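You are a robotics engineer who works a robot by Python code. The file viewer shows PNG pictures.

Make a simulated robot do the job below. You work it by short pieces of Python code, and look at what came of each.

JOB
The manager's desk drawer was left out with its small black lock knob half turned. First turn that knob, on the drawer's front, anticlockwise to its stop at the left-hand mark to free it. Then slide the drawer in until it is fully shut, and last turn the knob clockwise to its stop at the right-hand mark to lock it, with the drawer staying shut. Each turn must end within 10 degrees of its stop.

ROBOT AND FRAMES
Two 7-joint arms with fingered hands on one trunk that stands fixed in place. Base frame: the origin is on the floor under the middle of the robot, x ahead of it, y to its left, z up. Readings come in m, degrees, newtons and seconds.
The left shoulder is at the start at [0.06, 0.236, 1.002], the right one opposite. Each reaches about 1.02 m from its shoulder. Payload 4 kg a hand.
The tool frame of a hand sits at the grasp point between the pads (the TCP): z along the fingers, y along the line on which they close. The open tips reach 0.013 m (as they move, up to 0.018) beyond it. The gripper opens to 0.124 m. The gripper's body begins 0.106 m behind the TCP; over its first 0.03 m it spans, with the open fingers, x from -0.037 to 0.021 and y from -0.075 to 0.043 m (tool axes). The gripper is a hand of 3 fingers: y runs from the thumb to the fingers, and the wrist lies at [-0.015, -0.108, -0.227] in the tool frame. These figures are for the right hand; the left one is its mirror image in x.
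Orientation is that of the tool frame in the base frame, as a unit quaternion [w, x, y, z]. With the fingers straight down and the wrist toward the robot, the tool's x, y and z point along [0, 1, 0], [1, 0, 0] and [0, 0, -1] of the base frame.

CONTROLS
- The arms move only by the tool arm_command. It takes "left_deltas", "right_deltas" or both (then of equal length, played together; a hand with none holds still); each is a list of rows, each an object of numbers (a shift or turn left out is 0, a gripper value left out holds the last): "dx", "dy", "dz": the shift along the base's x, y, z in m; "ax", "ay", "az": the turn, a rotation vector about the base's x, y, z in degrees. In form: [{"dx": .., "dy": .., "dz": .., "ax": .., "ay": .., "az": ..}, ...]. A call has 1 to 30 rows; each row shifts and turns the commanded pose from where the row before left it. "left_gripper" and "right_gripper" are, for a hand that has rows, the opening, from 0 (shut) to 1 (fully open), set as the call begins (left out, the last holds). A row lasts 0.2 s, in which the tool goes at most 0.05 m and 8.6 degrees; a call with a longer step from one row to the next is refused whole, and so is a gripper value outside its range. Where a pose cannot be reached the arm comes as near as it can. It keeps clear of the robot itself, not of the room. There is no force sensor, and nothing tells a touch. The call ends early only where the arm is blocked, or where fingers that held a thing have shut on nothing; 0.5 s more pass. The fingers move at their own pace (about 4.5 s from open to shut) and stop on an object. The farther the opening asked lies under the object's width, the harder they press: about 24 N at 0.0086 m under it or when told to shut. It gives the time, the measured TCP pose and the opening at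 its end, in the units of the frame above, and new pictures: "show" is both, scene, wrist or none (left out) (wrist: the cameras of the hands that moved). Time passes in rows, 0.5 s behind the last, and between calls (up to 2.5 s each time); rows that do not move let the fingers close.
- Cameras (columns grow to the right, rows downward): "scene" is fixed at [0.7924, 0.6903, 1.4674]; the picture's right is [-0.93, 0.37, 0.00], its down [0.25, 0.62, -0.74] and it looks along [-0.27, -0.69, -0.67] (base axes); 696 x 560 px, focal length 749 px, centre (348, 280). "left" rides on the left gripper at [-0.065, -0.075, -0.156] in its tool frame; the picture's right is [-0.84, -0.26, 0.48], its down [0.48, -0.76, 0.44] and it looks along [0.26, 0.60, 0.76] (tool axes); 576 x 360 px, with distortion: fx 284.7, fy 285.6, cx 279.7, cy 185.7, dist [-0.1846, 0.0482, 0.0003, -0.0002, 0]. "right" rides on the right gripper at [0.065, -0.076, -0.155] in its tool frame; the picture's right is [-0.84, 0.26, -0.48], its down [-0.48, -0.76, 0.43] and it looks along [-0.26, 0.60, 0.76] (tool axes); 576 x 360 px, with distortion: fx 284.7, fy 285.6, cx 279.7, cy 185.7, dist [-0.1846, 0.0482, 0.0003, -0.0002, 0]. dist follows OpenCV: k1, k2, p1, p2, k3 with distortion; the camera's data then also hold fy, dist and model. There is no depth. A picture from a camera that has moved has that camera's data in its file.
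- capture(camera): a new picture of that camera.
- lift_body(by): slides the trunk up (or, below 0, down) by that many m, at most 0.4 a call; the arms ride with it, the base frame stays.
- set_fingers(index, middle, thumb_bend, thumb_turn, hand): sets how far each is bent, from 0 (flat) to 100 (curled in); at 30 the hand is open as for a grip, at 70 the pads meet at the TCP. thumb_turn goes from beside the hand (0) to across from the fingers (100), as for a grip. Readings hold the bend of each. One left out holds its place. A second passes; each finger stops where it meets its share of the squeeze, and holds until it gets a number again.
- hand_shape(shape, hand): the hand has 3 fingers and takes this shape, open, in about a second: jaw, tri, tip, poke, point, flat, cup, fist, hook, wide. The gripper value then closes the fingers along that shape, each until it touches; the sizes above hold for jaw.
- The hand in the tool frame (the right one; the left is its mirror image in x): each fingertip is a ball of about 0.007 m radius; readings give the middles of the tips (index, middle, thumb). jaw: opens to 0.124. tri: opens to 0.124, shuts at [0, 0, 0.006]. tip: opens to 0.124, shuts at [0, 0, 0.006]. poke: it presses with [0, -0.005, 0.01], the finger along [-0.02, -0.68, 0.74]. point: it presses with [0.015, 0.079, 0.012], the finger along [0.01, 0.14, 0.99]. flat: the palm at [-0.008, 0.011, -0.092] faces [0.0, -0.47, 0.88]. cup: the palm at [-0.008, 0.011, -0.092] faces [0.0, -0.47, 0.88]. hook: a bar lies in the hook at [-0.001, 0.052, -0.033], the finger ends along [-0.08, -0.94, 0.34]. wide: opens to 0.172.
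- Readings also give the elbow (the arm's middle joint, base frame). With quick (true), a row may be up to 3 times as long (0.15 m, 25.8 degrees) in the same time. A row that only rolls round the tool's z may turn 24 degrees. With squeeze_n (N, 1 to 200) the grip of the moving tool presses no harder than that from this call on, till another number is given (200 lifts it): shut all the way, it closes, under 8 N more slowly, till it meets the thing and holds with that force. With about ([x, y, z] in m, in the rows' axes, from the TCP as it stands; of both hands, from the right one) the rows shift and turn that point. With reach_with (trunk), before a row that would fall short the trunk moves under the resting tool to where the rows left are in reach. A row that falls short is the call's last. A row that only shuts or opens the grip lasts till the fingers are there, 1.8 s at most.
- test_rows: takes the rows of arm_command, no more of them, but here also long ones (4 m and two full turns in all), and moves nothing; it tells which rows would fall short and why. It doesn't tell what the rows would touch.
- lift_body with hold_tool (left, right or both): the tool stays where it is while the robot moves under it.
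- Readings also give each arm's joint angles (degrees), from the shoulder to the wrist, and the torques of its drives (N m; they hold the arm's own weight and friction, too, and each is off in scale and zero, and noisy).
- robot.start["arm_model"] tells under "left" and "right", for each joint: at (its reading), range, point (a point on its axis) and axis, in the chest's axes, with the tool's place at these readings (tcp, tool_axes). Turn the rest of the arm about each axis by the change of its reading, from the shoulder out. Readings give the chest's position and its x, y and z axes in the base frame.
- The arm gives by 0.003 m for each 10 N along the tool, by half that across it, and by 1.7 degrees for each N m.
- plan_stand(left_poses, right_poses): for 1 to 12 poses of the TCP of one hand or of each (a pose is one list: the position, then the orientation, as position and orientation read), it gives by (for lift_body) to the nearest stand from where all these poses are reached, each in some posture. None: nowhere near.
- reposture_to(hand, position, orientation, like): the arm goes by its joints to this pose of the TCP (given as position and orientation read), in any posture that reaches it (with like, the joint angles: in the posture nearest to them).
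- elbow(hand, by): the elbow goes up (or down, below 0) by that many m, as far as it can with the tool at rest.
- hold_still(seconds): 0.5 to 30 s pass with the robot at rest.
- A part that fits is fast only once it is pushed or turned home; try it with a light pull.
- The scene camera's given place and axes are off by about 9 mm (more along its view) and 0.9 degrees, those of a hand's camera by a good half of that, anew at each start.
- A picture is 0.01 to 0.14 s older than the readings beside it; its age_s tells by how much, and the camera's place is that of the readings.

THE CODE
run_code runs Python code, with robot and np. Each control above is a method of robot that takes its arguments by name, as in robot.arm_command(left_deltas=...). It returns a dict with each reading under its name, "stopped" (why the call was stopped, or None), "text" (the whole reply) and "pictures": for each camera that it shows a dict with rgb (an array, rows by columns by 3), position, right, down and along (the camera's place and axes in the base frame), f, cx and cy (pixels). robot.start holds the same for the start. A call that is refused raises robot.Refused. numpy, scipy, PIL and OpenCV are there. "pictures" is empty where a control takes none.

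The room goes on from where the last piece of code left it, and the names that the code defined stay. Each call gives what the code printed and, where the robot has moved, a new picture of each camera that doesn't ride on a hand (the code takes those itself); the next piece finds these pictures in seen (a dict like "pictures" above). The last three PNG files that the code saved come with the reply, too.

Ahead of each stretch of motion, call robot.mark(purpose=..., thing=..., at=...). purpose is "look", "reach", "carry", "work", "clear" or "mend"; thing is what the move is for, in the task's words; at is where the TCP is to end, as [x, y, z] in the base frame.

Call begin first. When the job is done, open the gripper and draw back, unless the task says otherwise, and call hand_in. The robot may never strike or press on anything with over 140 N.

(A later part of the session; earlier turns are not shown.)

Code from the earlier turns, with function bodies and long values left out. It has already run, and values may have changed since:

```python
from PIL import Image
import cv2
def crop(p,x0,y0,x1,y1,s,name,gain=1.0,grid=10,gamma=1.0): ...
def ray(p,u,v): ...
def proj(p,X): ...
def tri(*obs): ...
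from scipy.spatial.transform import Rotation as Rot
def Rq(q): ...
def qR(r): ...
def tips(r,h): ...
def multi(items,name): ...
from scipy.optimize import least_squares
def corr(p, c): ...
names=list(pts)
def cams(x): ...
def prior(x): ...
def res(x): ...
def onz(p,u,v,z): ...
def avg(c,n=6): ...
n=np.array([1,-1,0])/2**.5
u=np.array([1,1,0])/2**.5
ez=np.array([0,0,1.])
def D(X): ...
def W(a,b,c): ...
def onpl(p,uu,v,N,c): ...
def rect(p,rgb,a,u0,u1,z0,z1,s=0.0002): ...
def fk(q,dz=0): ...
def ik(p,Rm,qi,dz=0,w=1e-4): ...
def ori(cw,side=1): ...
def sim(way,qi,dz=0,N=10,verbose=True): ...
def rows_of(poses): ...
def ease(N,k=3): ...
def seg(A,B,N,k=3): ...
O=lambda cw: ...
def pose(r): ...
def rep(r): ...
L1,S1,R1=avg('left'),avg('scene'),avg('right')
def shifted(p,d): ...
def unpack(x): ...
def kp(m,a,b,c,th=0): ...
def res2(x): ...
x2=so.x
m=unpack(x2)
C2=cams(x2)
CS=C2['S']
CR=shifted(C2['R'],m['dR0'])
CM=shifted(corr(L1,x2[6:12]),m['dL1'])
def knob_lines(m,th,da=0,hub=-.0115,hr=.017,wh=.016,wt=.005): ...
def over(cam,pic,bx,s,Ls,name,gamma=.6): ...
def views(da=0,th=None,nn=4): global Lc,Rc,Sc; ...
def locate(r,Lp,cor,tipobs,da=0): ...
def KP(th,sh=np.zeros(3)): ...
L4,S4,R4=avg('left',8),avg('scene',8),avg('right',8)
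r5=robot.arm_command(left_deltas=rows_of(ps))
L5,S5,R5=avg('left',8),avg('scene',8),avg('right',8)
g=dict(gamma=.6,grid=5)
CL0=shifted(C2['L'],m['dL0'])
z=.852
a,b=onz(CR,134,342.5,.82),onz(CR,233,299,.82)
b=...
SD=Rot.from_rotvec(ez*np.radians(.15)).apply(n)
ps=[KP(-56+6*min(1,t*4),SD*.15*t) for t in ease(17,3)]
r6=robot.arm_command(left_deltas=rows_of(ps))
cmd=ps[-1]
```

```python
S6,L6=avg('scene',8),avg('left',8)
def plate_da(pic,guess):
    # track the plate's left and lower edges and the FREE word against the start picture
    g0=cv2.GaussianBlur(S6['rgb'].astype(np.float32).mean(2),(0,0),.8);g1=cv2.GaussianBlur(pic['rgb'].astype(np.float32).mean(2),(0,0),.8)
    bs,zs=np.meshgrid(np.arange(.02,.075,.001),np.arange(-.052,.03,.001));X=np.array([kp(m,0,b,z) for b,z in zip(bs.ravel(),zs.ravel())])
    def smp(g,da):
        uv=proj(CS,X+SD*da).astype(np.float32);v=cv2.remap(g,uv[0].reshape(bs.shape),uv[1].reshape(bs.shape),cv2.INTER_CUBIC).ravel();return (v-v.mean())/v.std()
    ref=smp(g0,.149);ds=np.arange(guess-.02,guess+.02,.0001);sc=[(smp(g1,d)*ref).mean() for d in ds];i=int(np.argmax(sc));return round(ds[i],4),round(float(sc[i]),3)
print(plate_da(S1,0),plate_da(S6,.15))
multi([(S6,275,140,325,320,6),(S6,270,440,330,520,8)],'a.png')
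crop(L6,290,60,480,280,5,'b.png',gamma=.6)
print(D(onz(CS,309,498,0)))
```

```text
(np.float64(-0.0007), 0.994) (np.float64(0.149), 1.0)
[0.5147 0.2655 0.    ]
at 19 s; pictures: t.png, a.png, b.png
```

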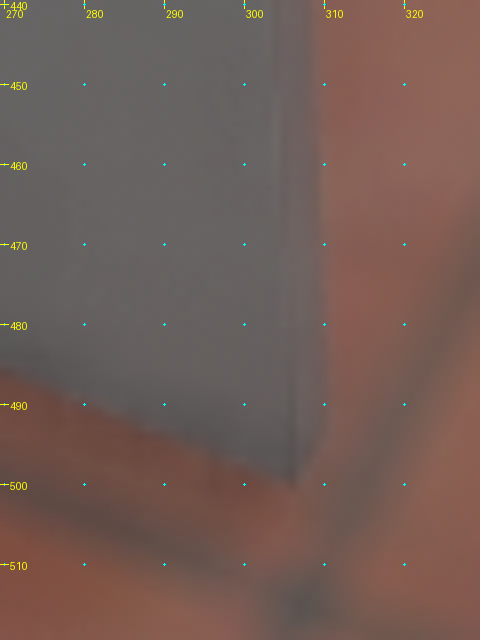

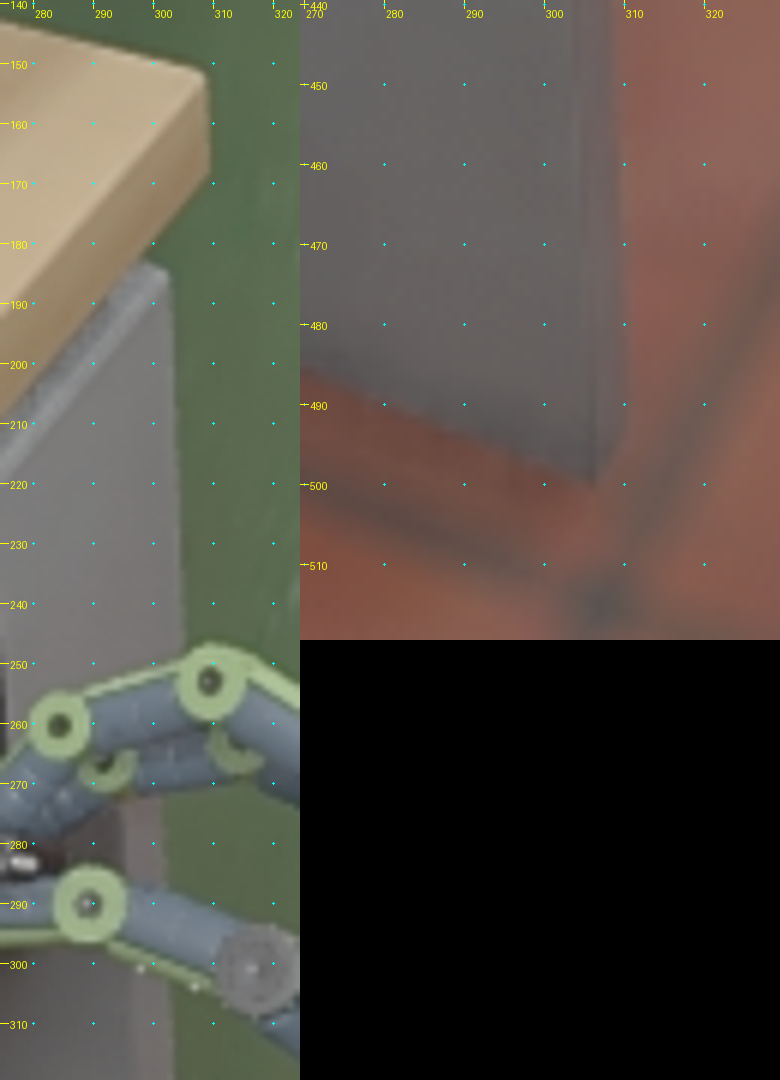

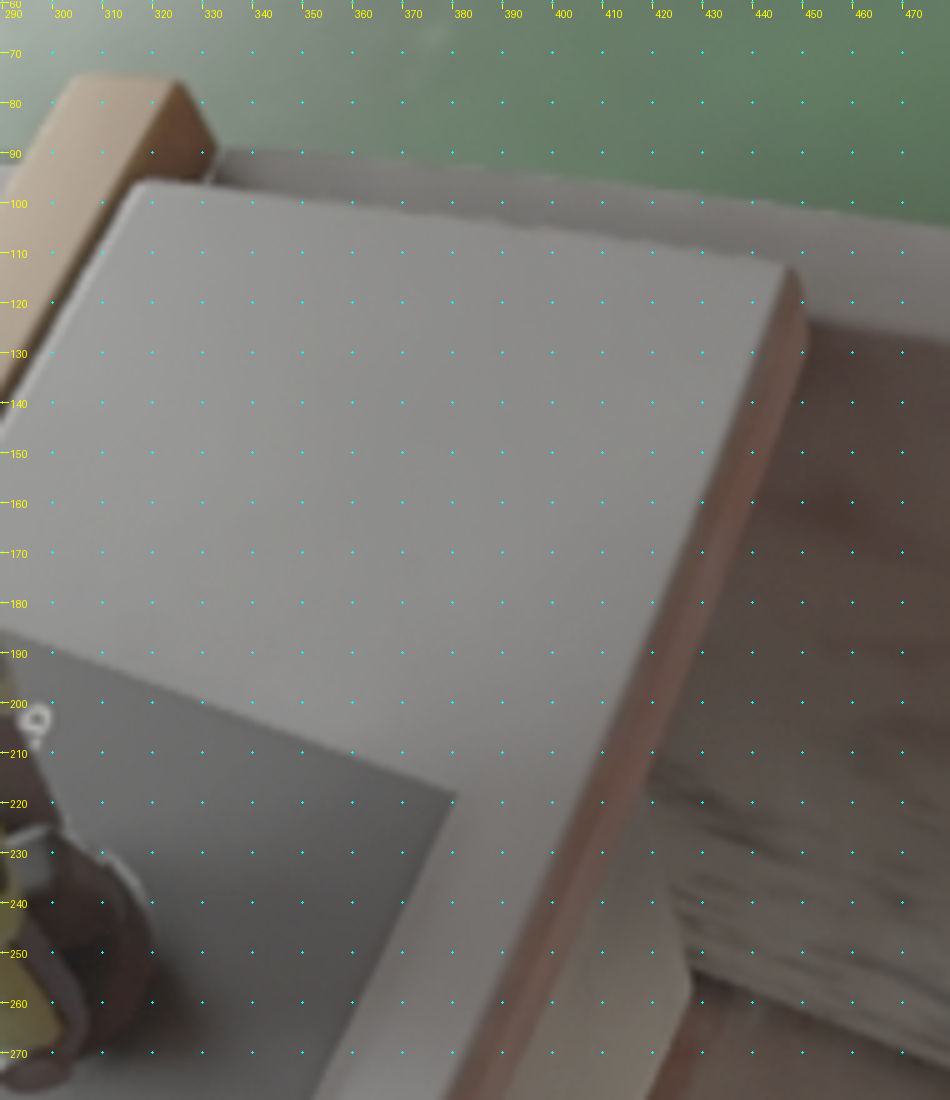

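```python
ps=[KP(-50,SD*(.15+.015*t)) for t in ease(3,0)]
r7=robot.arm_command(left_deltas=rows_of(ps));cmd=ps[-1]
rep(r7);print(D(cmd[0]));S7=avg('scene');L7=avg('left');print(plate_da(S7,.16))
crop(L7,260,50,480,290,4,'b.png',gamma=.6)
```

```text
t 20.5 stopped None tcp(desk) [0.4598 0.4207 0.7878] rot(desk) [-50.44  -0.32  -0.59] w 0.0116
 q [41.7, 86.0, 40.4, 102.0, -110.9, -59.0, -44.3] tau [-12.31, -16.2, 22.37, -2.15, 3.42, 0.74, -0.25]
 bend [68.0, 66.0, 67.0, 100.0] tips [[-0.0065, 0.012, 0.0039], [0.0086, 0.0137, 0.004], [0.0027, -0.0127, 0.0072]] elbow [0.3712, 0.4651, 0.918] chest [0.0002, 0.0019, 1.0019]
[0.473  0.4223 0.7876]
(np.float64(0.1493), 0.999)
at 20 s; pictures: scene, b.png
```

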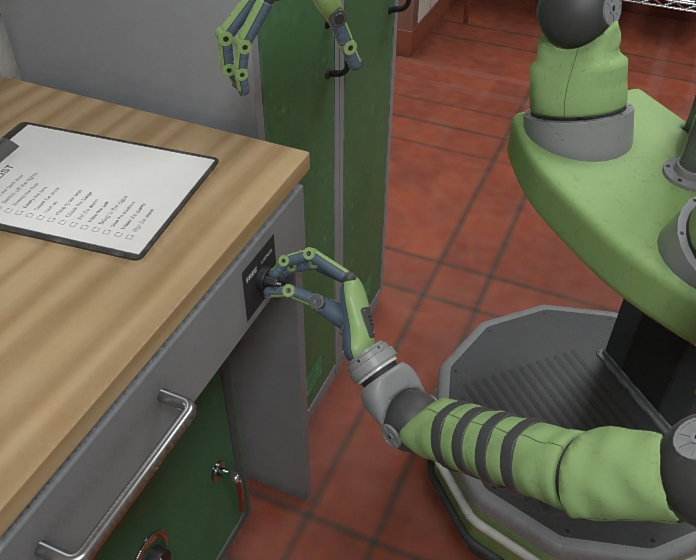

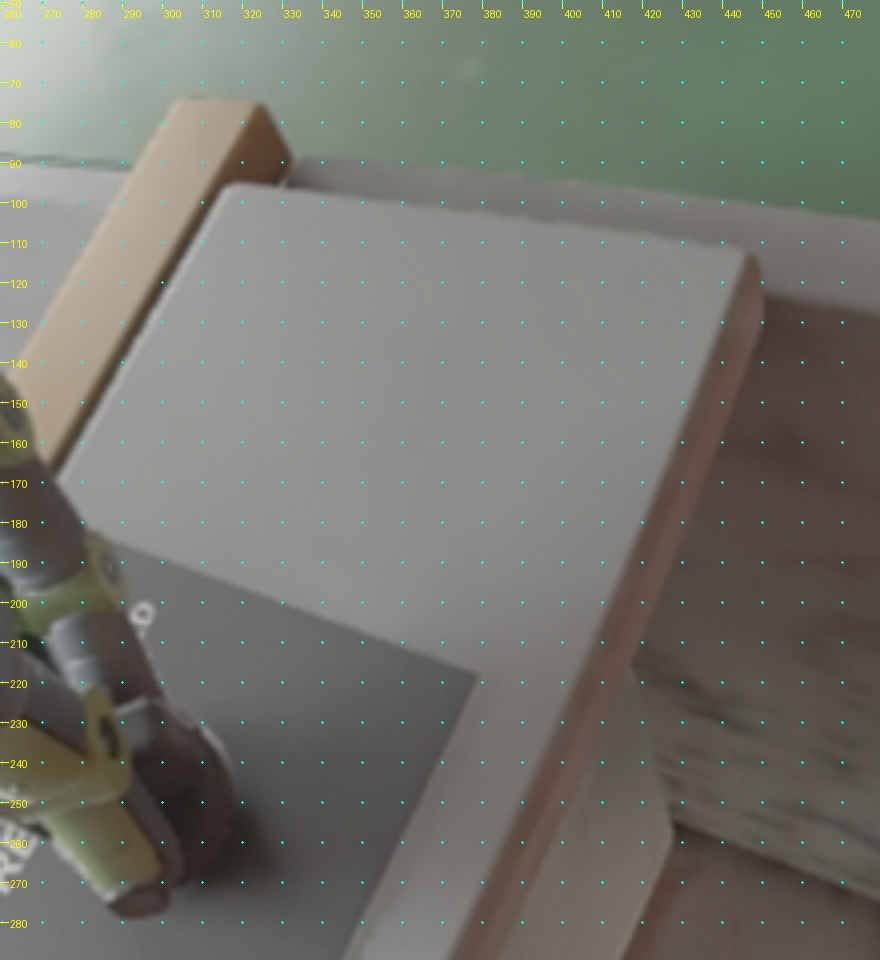

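```python
R7=avg('right')
cm=corr(L6,x2[6:12]);h=m['hs']
obs=[((0,-h,-h),(381,218)),((0,h,-h),(321.5,339.5)),((0,h,h),(233.5,276)),((.001,m['db'],m['dz']),(447,112.5))]
def f(d):
    c=corr(cm,d);return np.concatenate([(proj(c,kp(m,*X)+SD*.1497)-uv)/.7 for X,uv in obs]+[d[:3]/.005,d[3:]/.003])
s=least_squares(f,np.zeros(6),x_scale=.001);print(s.fun.round(1));cm6=corr(cm,s.x)
X,e=tri((cm6,325.5,75.5),(CS,309.3,168));print('desk lower corner',D(X),e)
print('desk upper corner',D(tri((cm6,304,74),(CS,308.5,151.5))[0]))
print('drawer top corner',D(tri((cm6,317,95.5),(CS,302.5,184.5))[0]))
print('leg top outer',D(onz(cm6,333.5,89,X[2])),D(onpl(cm6,333.5,89,u,X@u)))
def vline(*ob):
    A=[];b=[]
    for c,uu,v in ob:
        o,d=ray(c,uu,v);N=np.array([-d[1],d[0]]);N/=np.linalg.norm(N);A.append(N);b.append(N@o[:2])
    return D(np.r_[np.linalg.lstsq(np.array(A),np.array(b),rcond=None)[0],0])
print('leg outer',vline((cm6,460,102),(CS,298.5,200)),'inner',vline((cm6,460,124.5),(CS,291,200)))
cm1=CM
print('with L1 outer',vline((cm6,460,102),(cm1,500,93)),vline((cm6,460,124.5),(cm1,500,112)))
crop(R7,130,130,330,360,4,'a.png',gamma=.7)
crop(S7,0,380,200,560,5,'b.png',gamma=.7,grid=20)
crop(L1,360,40,576,200,5,'c.png',gamma=.6,grid=20)
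```

```text
[ 0.6 -0.6 -0.  -0.7 -0.9  0.4  0.2  1.  -0.2 -0.5  1.1  0.1 -0.1  0.7]
desk lower corner [0.4924 0.2514 0.8621] [0.0001, 0.0001]
desk upper corner [0.4922 0.2515 0.8901]
drawer top corner [0.488  0.282  0.8544]
leg top outer [0.5146 0.2504 0.8621] [0.5133 0.2514 0.8611]
leg outer [0.5132 0.2499 0.    ] inner [0.5134 0.2726 0.    ]
with L1 outer [0.5835 0.1923 0.    ] [0.552  0.2452 0.    ]
at 20 s; pictures: a.png, b.png, c.png
```

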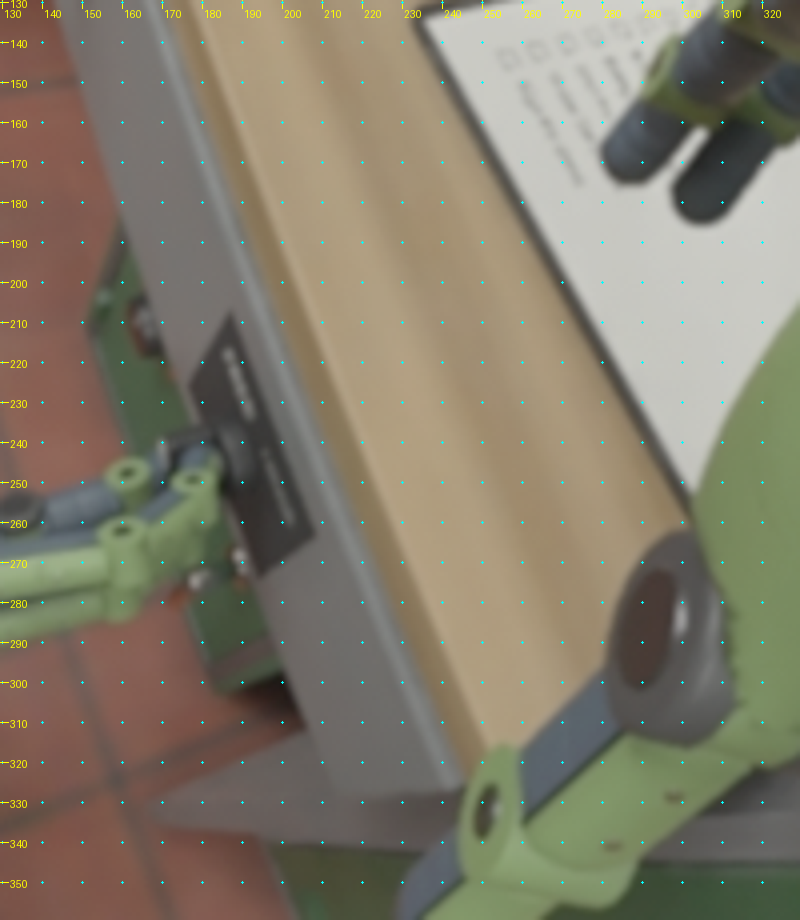

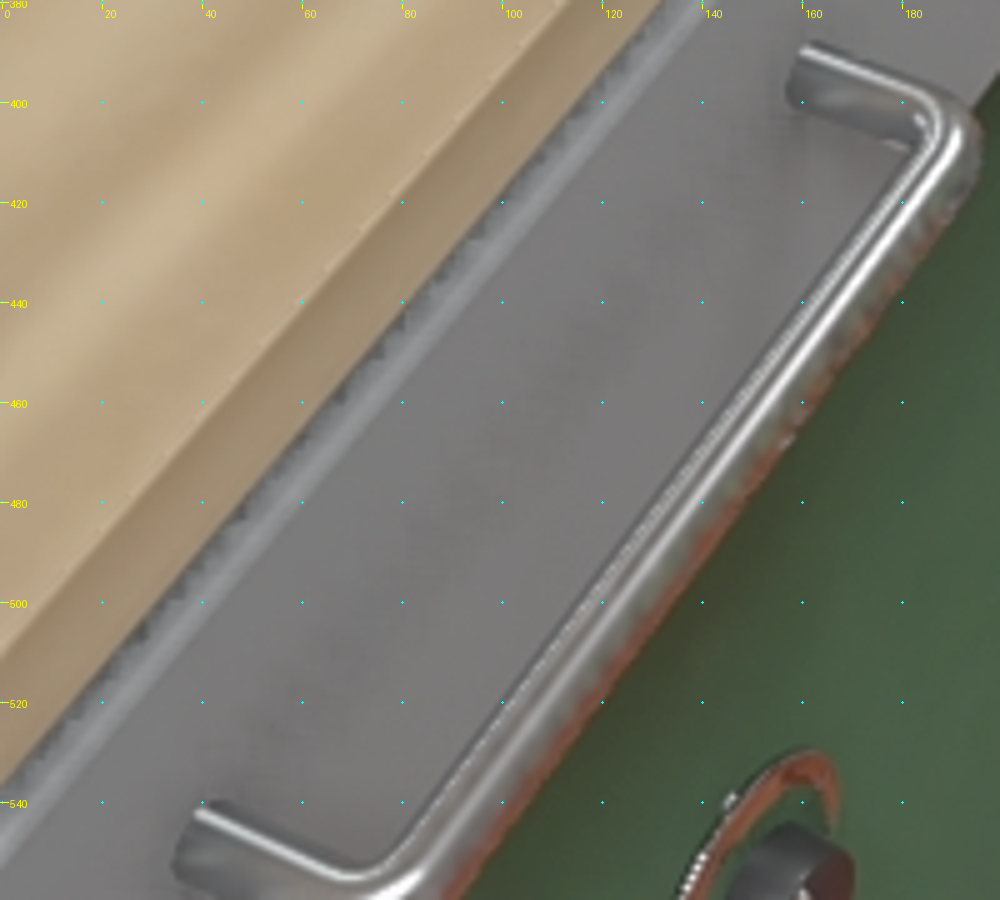

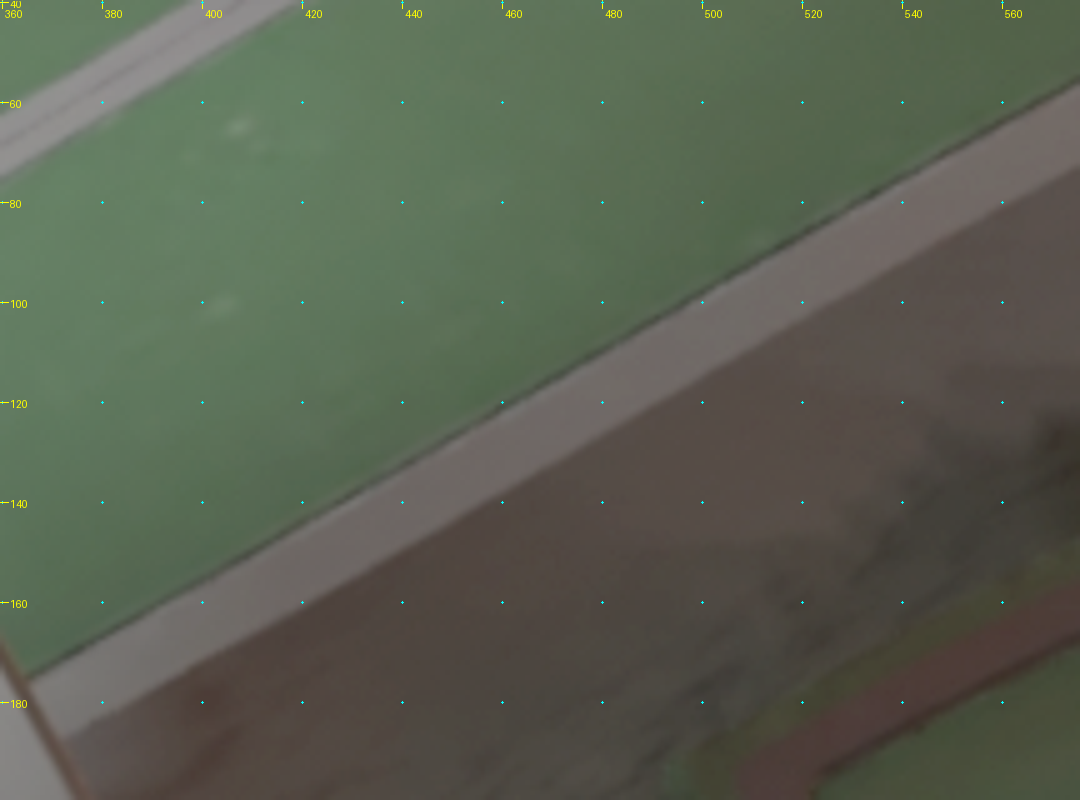

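```python
def force(ra,rb):
    q=np.array(rb['left_joint angles']);p=fk(q)[0]
    J=np.array([(fk(q+np.eye(7)[i]*.01)[0]-p)/np.radians(.01) for i in range(7)])
    dt=np.array(rb['left_joint torques'])-np.array(ra['left_joint torques'])
    F=np.linalg.lstsq(J,dt,rcond=None)[0];return D(F).round(1),(J@F-dt).round(1)
print(force(r6,r7))
L7=avg('left',8);S7=avg('scene',8)
g=dict(gamma=.5,grid=5)
multi([(L4,280,212,322,262,12,g),(L6,280,212,322,262,12,g),(L7,280,212,322,262,12,g)],'a.png')
ims=[]
for pic,da in((S5,0),(S7,.150)):
    mm=dict(m);mm['K']=m['K']+SD*da
    c=proj(CS,kp(mm,-.02,0,0)).astype(int)
    Ls=[[kp(mm,m['wf'],0,z,np.radians(t)) for z in(0,.015)] for t in(-35,-45,-55)]+knob_lines(mm,np.radians(-45),0,hub=-.0105,hr=.016,wh=.015)[4:9]
    over(CS,pic,(c[0]-30,c[1]-20,c[0]+18,c[1]+20),16,Ls,'/tmp/t.png');ims.append(np.array(Image.open('/tmp/t.png')))
Image.fromarray(np.hstack(ims)).save('b.png')
```

```text
(array([34.9,  4. , -0.4]), array([-0.9, -1.1, -0.9, -0.3, -0.2, -0.5, -0.2]))
at 20 s; pictures: a.png, t.png, b.png
```

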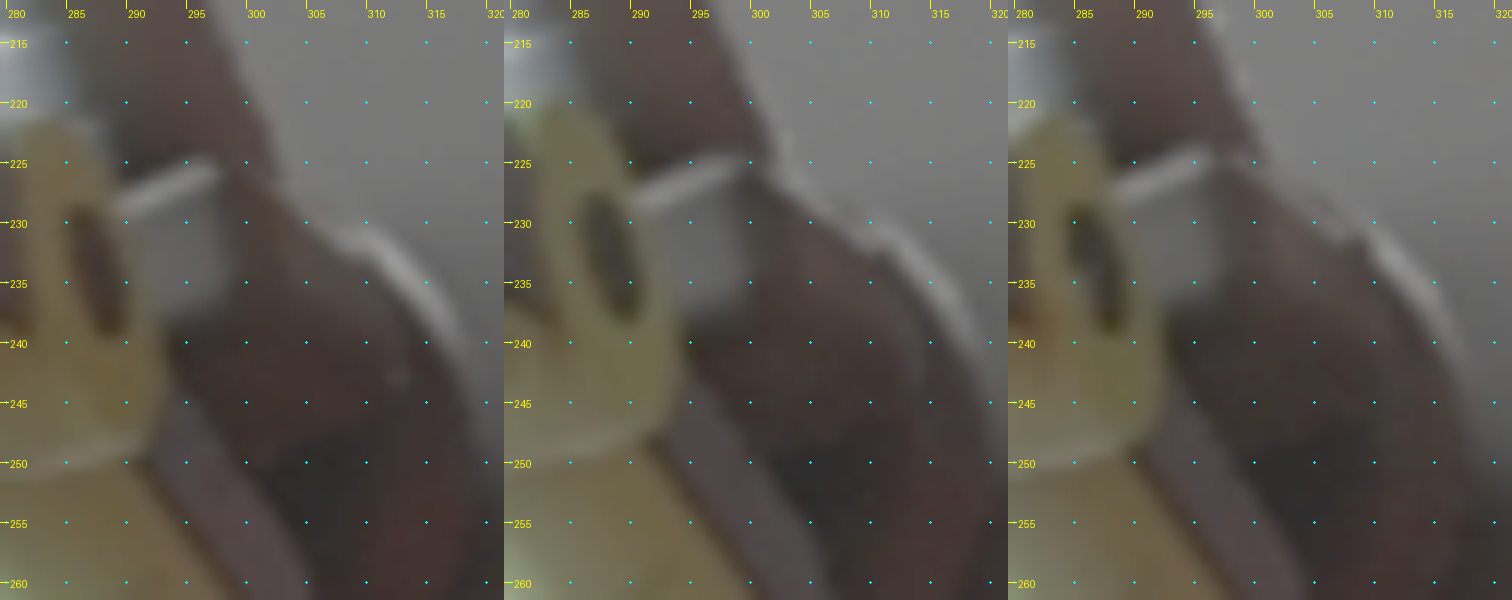

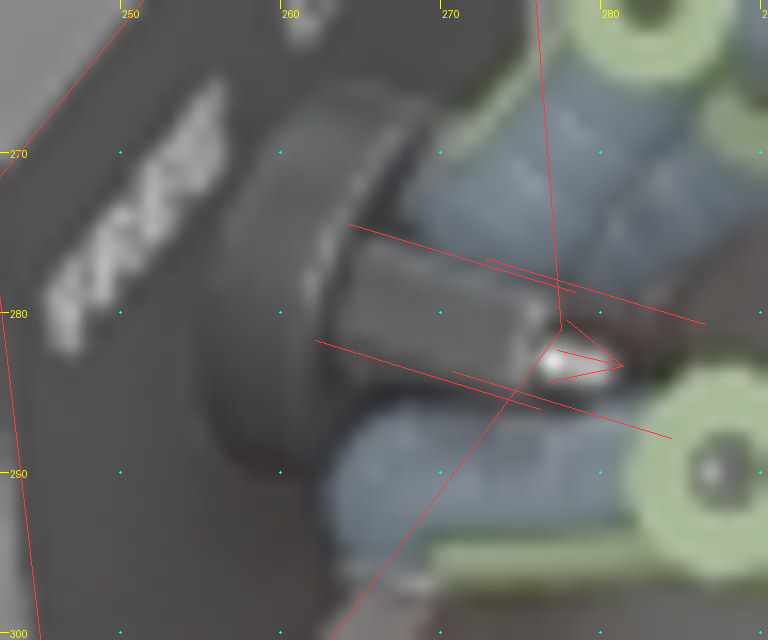

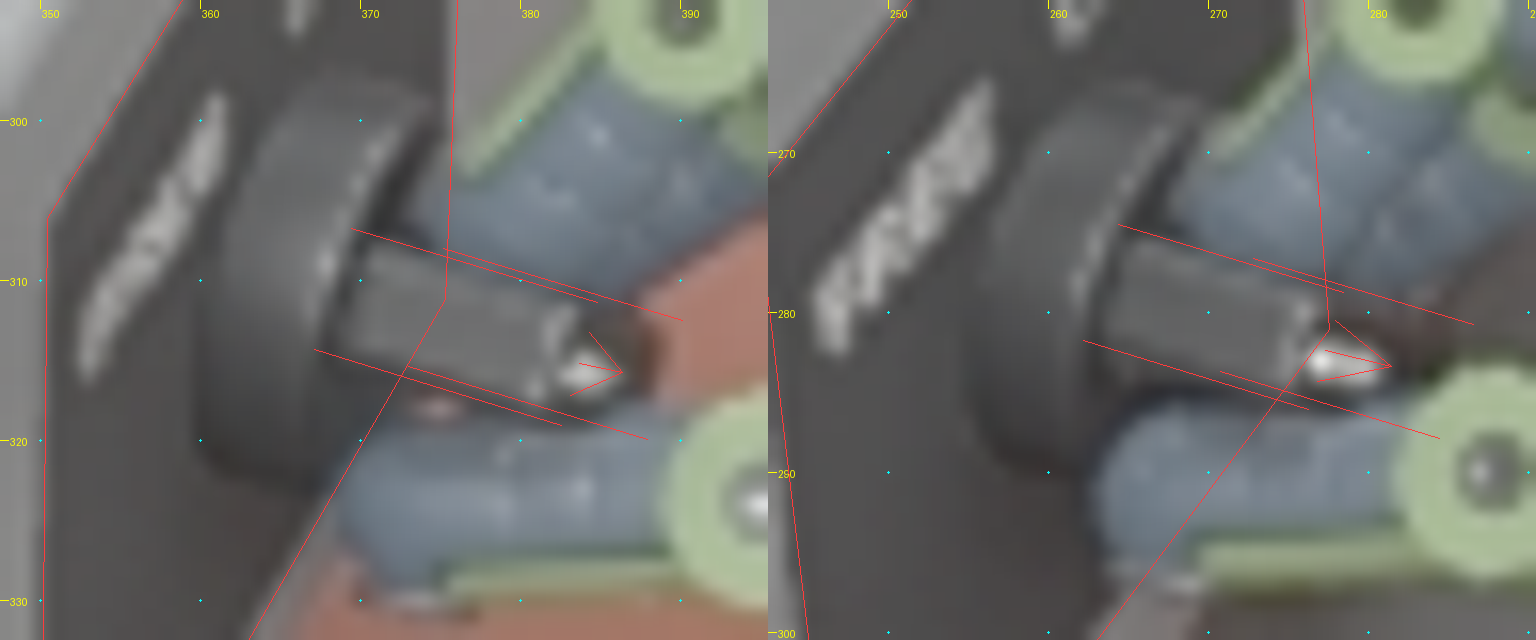

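```python
ts=ease(22,3)
ps=[KP(-50+105*t,SD*(.165-.010*min(1,i/2))) for i,t in enumerate(ts)]
rw=rows_of(ps);tx=robot.test_rows(left_deltas=rw)['text'];print(tx)
assert 'every row is in reach' in tx
robot.mark(purpose='work',thing='lock knob: turn clockwise to the right-hand mark, drawer held shut',at=KP(55,SD*.152)[0].tolist())
r8=robot.arm_command(left_deltas=rw);cmd=ps[-1]
rep(r8);print(D(cmd[0]));views(.150,45,8);S8,L8,R8=Sc,Lc,Rc;print(plate_da(S8,.15))
```

```text
every row is in reach
left fingertips at the last pose, as now bent (base frame): [[0.627, -0.033, 0.777], [0.617, -0.043, 0.785], [0.634, -0.031, 0.802]]
t 25.3 stopped None tcp(desk) [0.4598 0.4219 0.792 ] rot(desk) [54.31 -0.01 -0.24] w 0.0138
 q [41.1, 69.5, 53.0, 119.3, -128.0, 8.5, -102.7] tau [-8.77, -14.29, 15.01, 1.54, -0.49, -1.33, -0.25]
 bend [67.0, 68.0, 65.0, 100.0] tips [[-0.0076, 0.0135, 0.0035], [0.0103, 0.0114, 0.0045], [-0.0013, -0.0123, 0.0092]] elbow [0.367, 0.4896, 1.0346] chest [0.0023, 0.0022, 1.0018]
[0.463  0.4222 0.7899]
(np.float64(0.1493), 0.999)
at 25 s; pictures: scene, a.png, b.png, c.png
```

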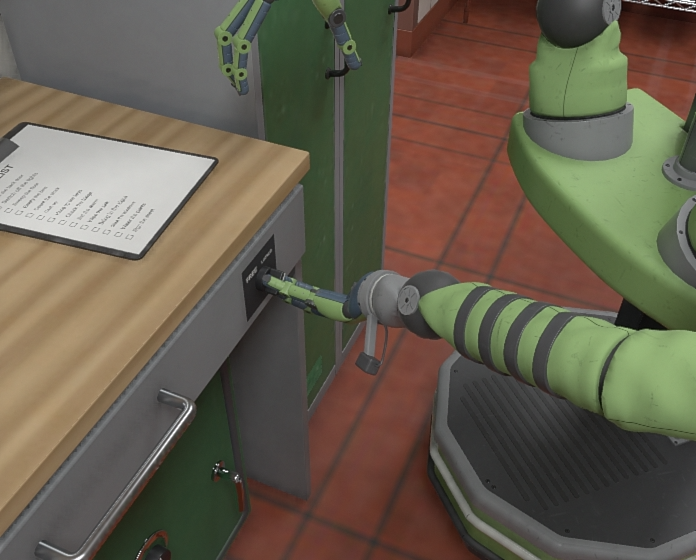

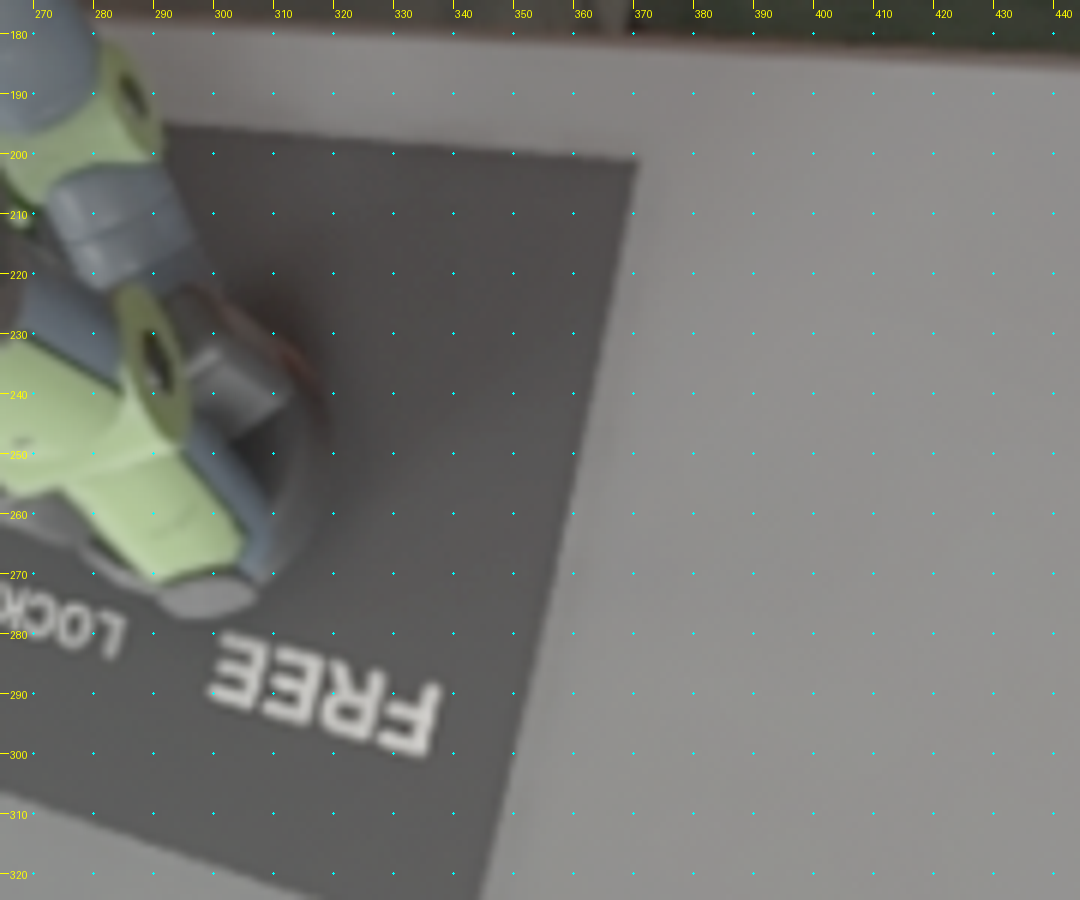

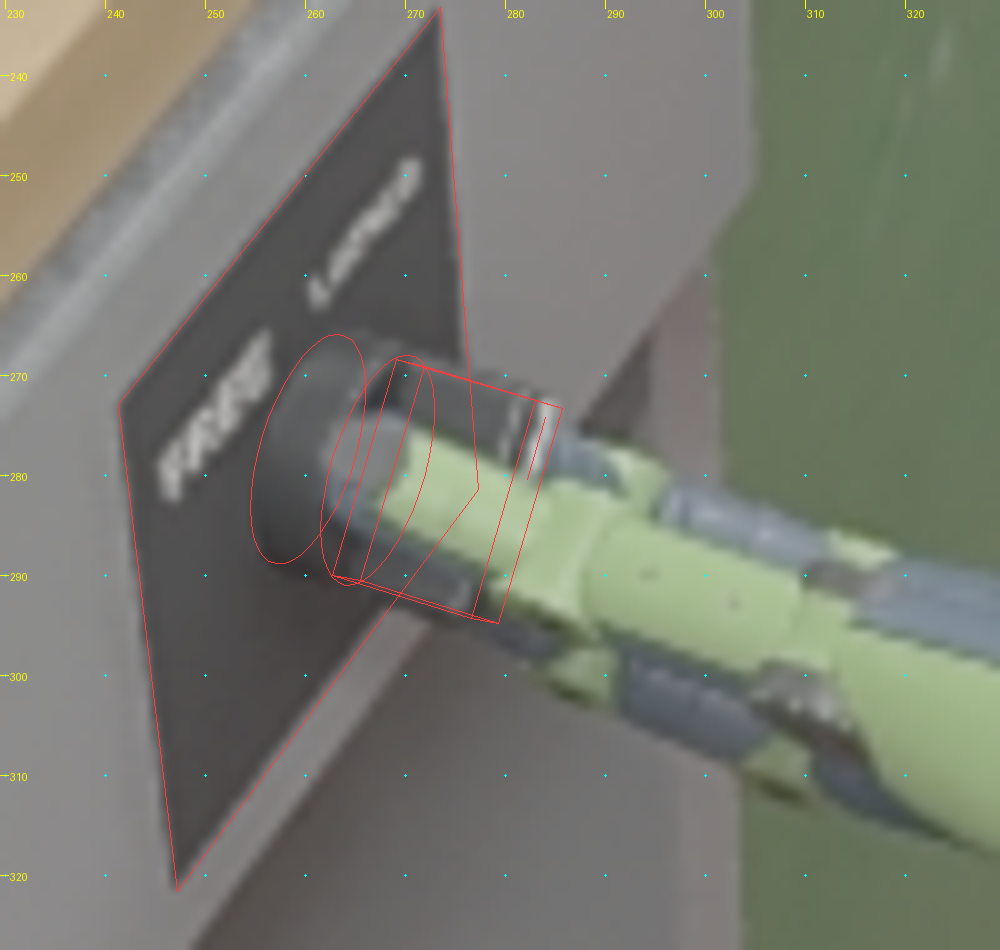

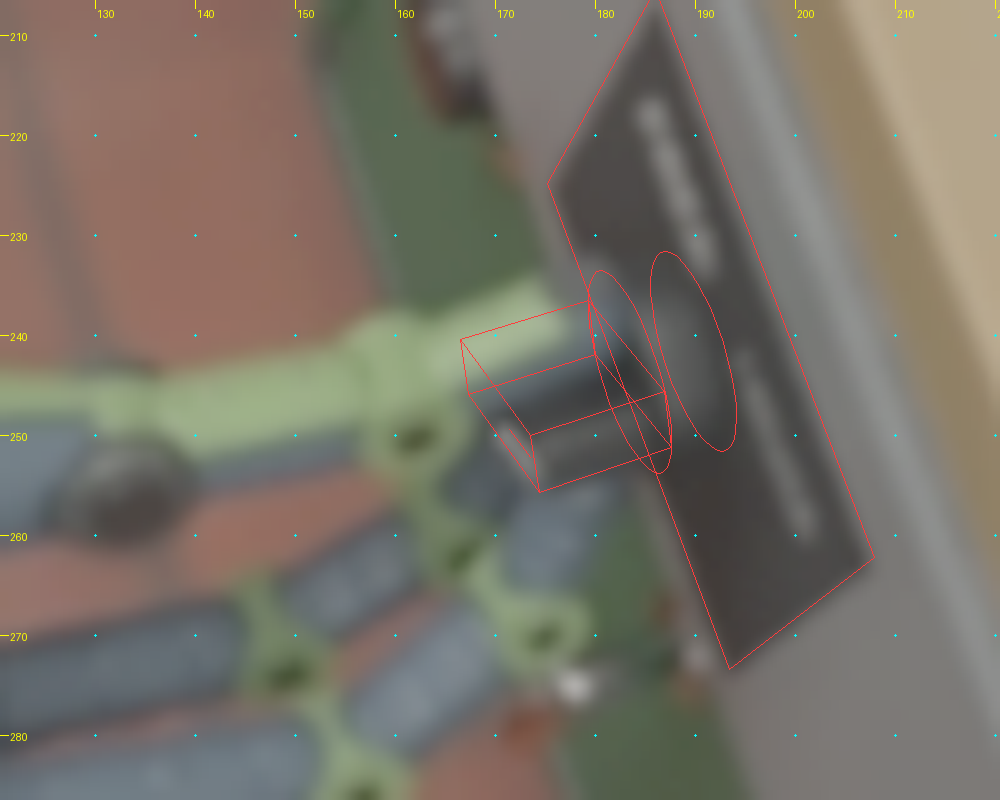

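```python
cm8=corr(L8,x2[6:12]);mm=dict(m);mm['K']=m['K']+SD*.150
def ang(c,a,b,dep):
    A=onpl(c,*a,n,mm['K']@n+dep);B=onpl(c,*b,n,mm['K']@n+dep);d=D(B-A);return round(float(np.degrees(np.arctan2(-d[1],d[2]))),1)
print('plate left edge',ang(cm8,(371,201.3),(344.7,324),0),'wing root',ang(cm8,(313.3,240),(303,248.3),-.0105),'wing edge',ang(cm8,(300.3,233),(296,236.3),-.03))
over(cm8,L8,(255,190,380,310),8,knob_lines(mm,np.radians(45),0,hub=-.0105,hr=.016,wh=.015),'a.png')
back=(cmd[0]-SD*.12,O(55))
print(robot.test_rows(left_deltas=rows_of([cmd,back]))['text'])
```

```text
plate left edge 0.3 wing root 41.3 wing edge 43.3
every row is in reach
left fingertips at the last pose, as now bent (base frame): [[0.542, 0.051, 0.777], [0.533, 0.042, 0.788], [0.552, 0.054, 0.8]]
at 25 s; pictures: scene, a.png
```

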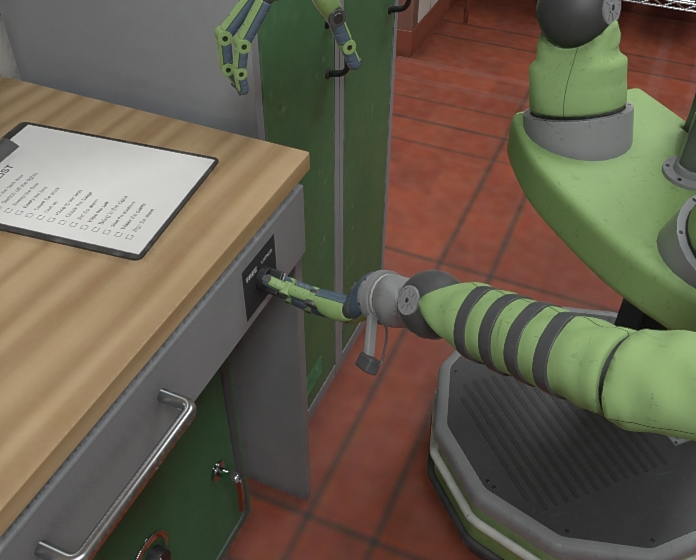

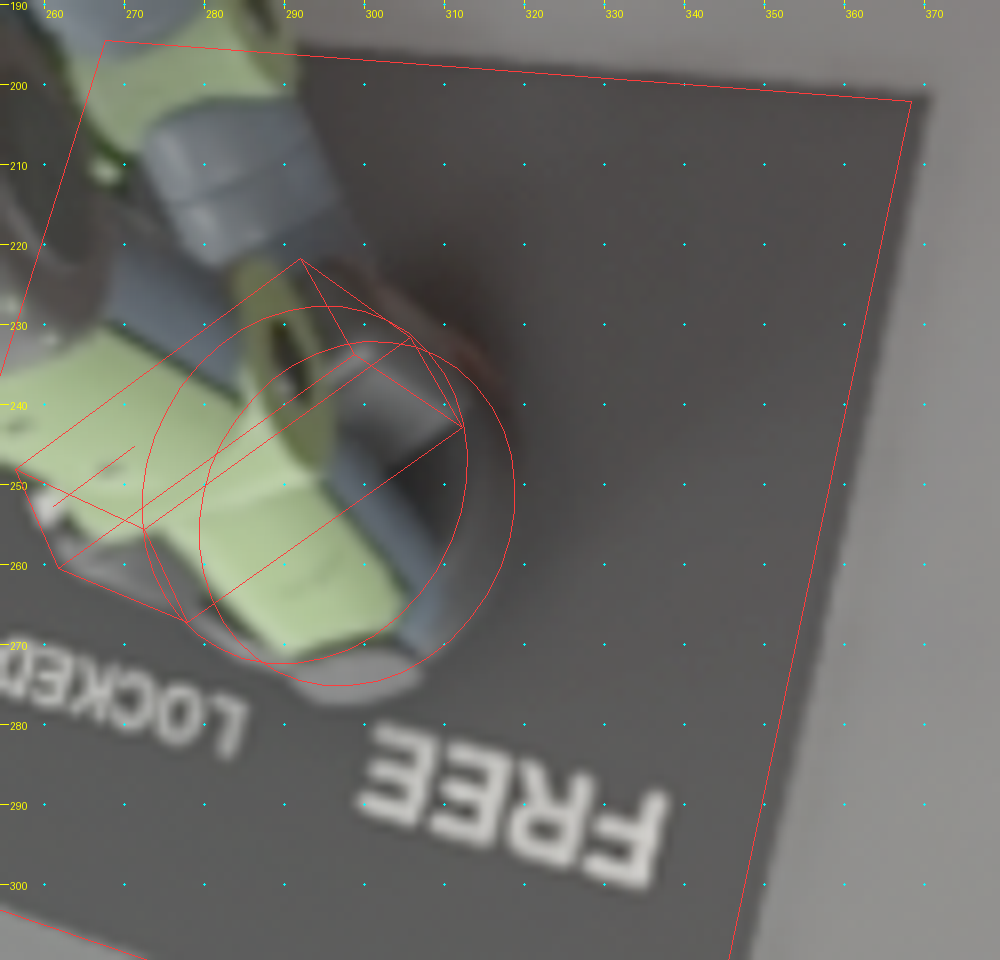

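```python
rel=(cmd[0]-SD*.003,cmd[1])
robot.mark(purpose='clear',thing='lock knob',at=back[0].tolist())
ps=seg(cmd,rel,4,0)+seg(rel,back,11,3)[1:]
r9=robot.arm_command(left_deltas=rows_of(ps),left_gripper=0.7);cmd=back
rep(r9);views(.150,45,8);print(plate_da(Sc,.15))
cm9=corr(Lc,x2[6:12]);c=proj(cm9,mm['K']).astype(int)
crop(Lc,c[0]-55,c[1]-55,c[0]+55,min(360,c[1]+55),9,'a.png',gamma=.6)
```

```text
t 30.7 stopped None tcp(desk) [0.3425 0.4202 0.7919] rot(desk) [54.72  0.15 -0.23] w 0.0868
 q [58.3, 64.9, 55.5, 134.3, -133.2, 8.5, -104.7] tau [-4.0, -15.9, 11.0, 1.65, -0.07, -0.66, 0.05]
 bend [42.0, 42.0, 43.0, 99.0] tips [[-0.0078, 0.0498, 0.0044], [0.0088, 0.0506, 0.0035], [-0.0008, -0.0522, 0.0041]] elbow [0.284, 0.5682, 1.0404] chest [0.0026, 0.0017, 1.0018]
(np.float64(0.1493), 0.998)
at 31 s; pictures: scene, b.png, c.png, a.png
```

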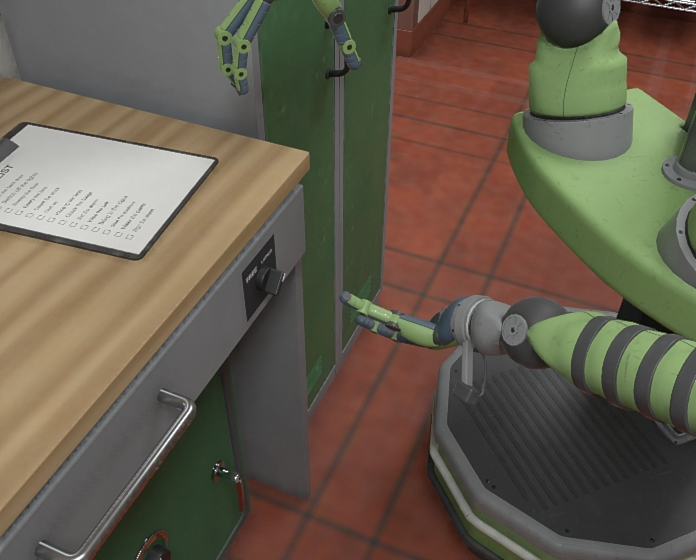

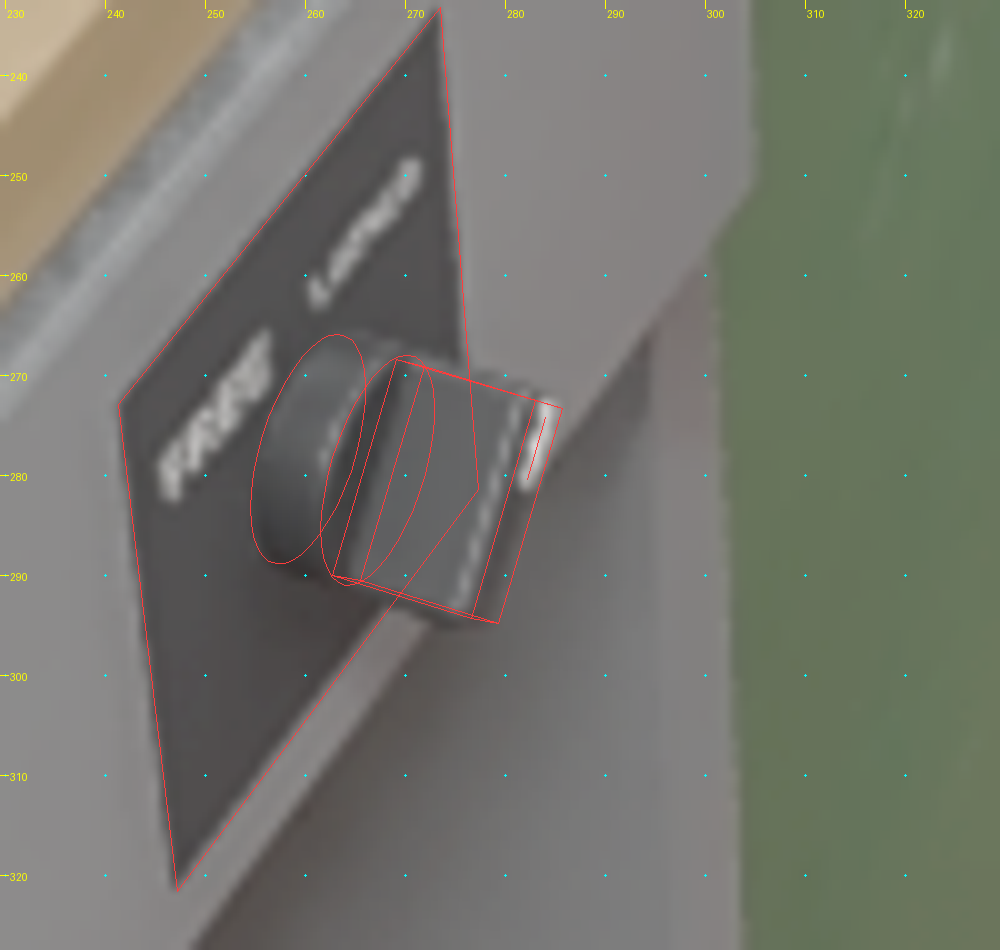

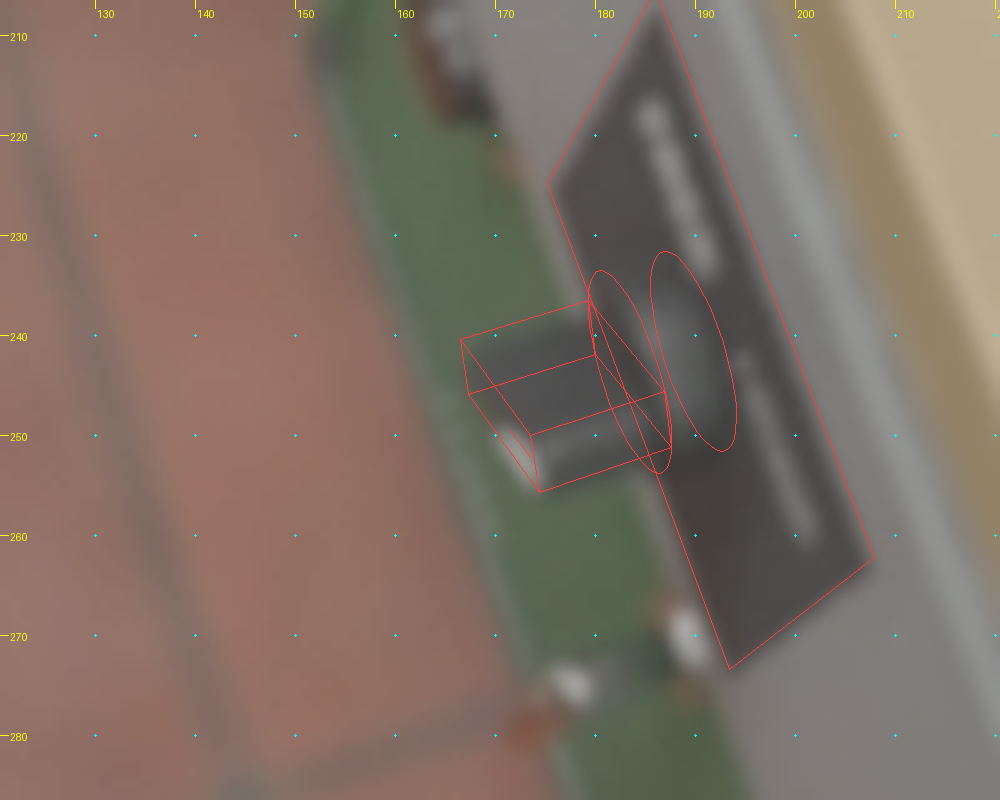

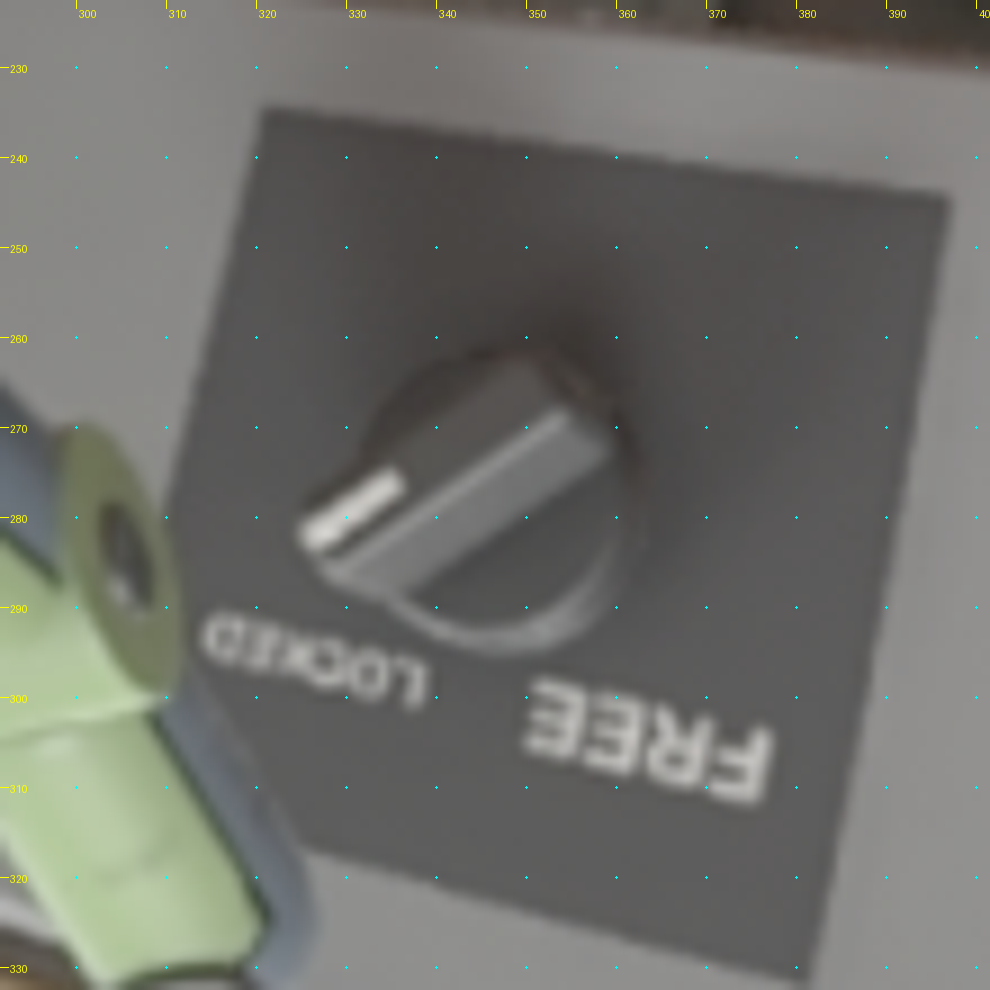

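```python
print('plate edge',ang(cm9,(397.2,244.3),(381.3,331.5),0),'wing edge',ang(cm9,(353.7,268.7),(328.7,286),-.03),'root',ang(cm9,(359.3,273),(336.3,289),-.0105))
```

```text
plate edge 0.2 wing edge 44.8 root 44.5
at 31 s; pictures: none, as the robot has not moved
```

Request:
hand_in()

```text
Handed in.
```

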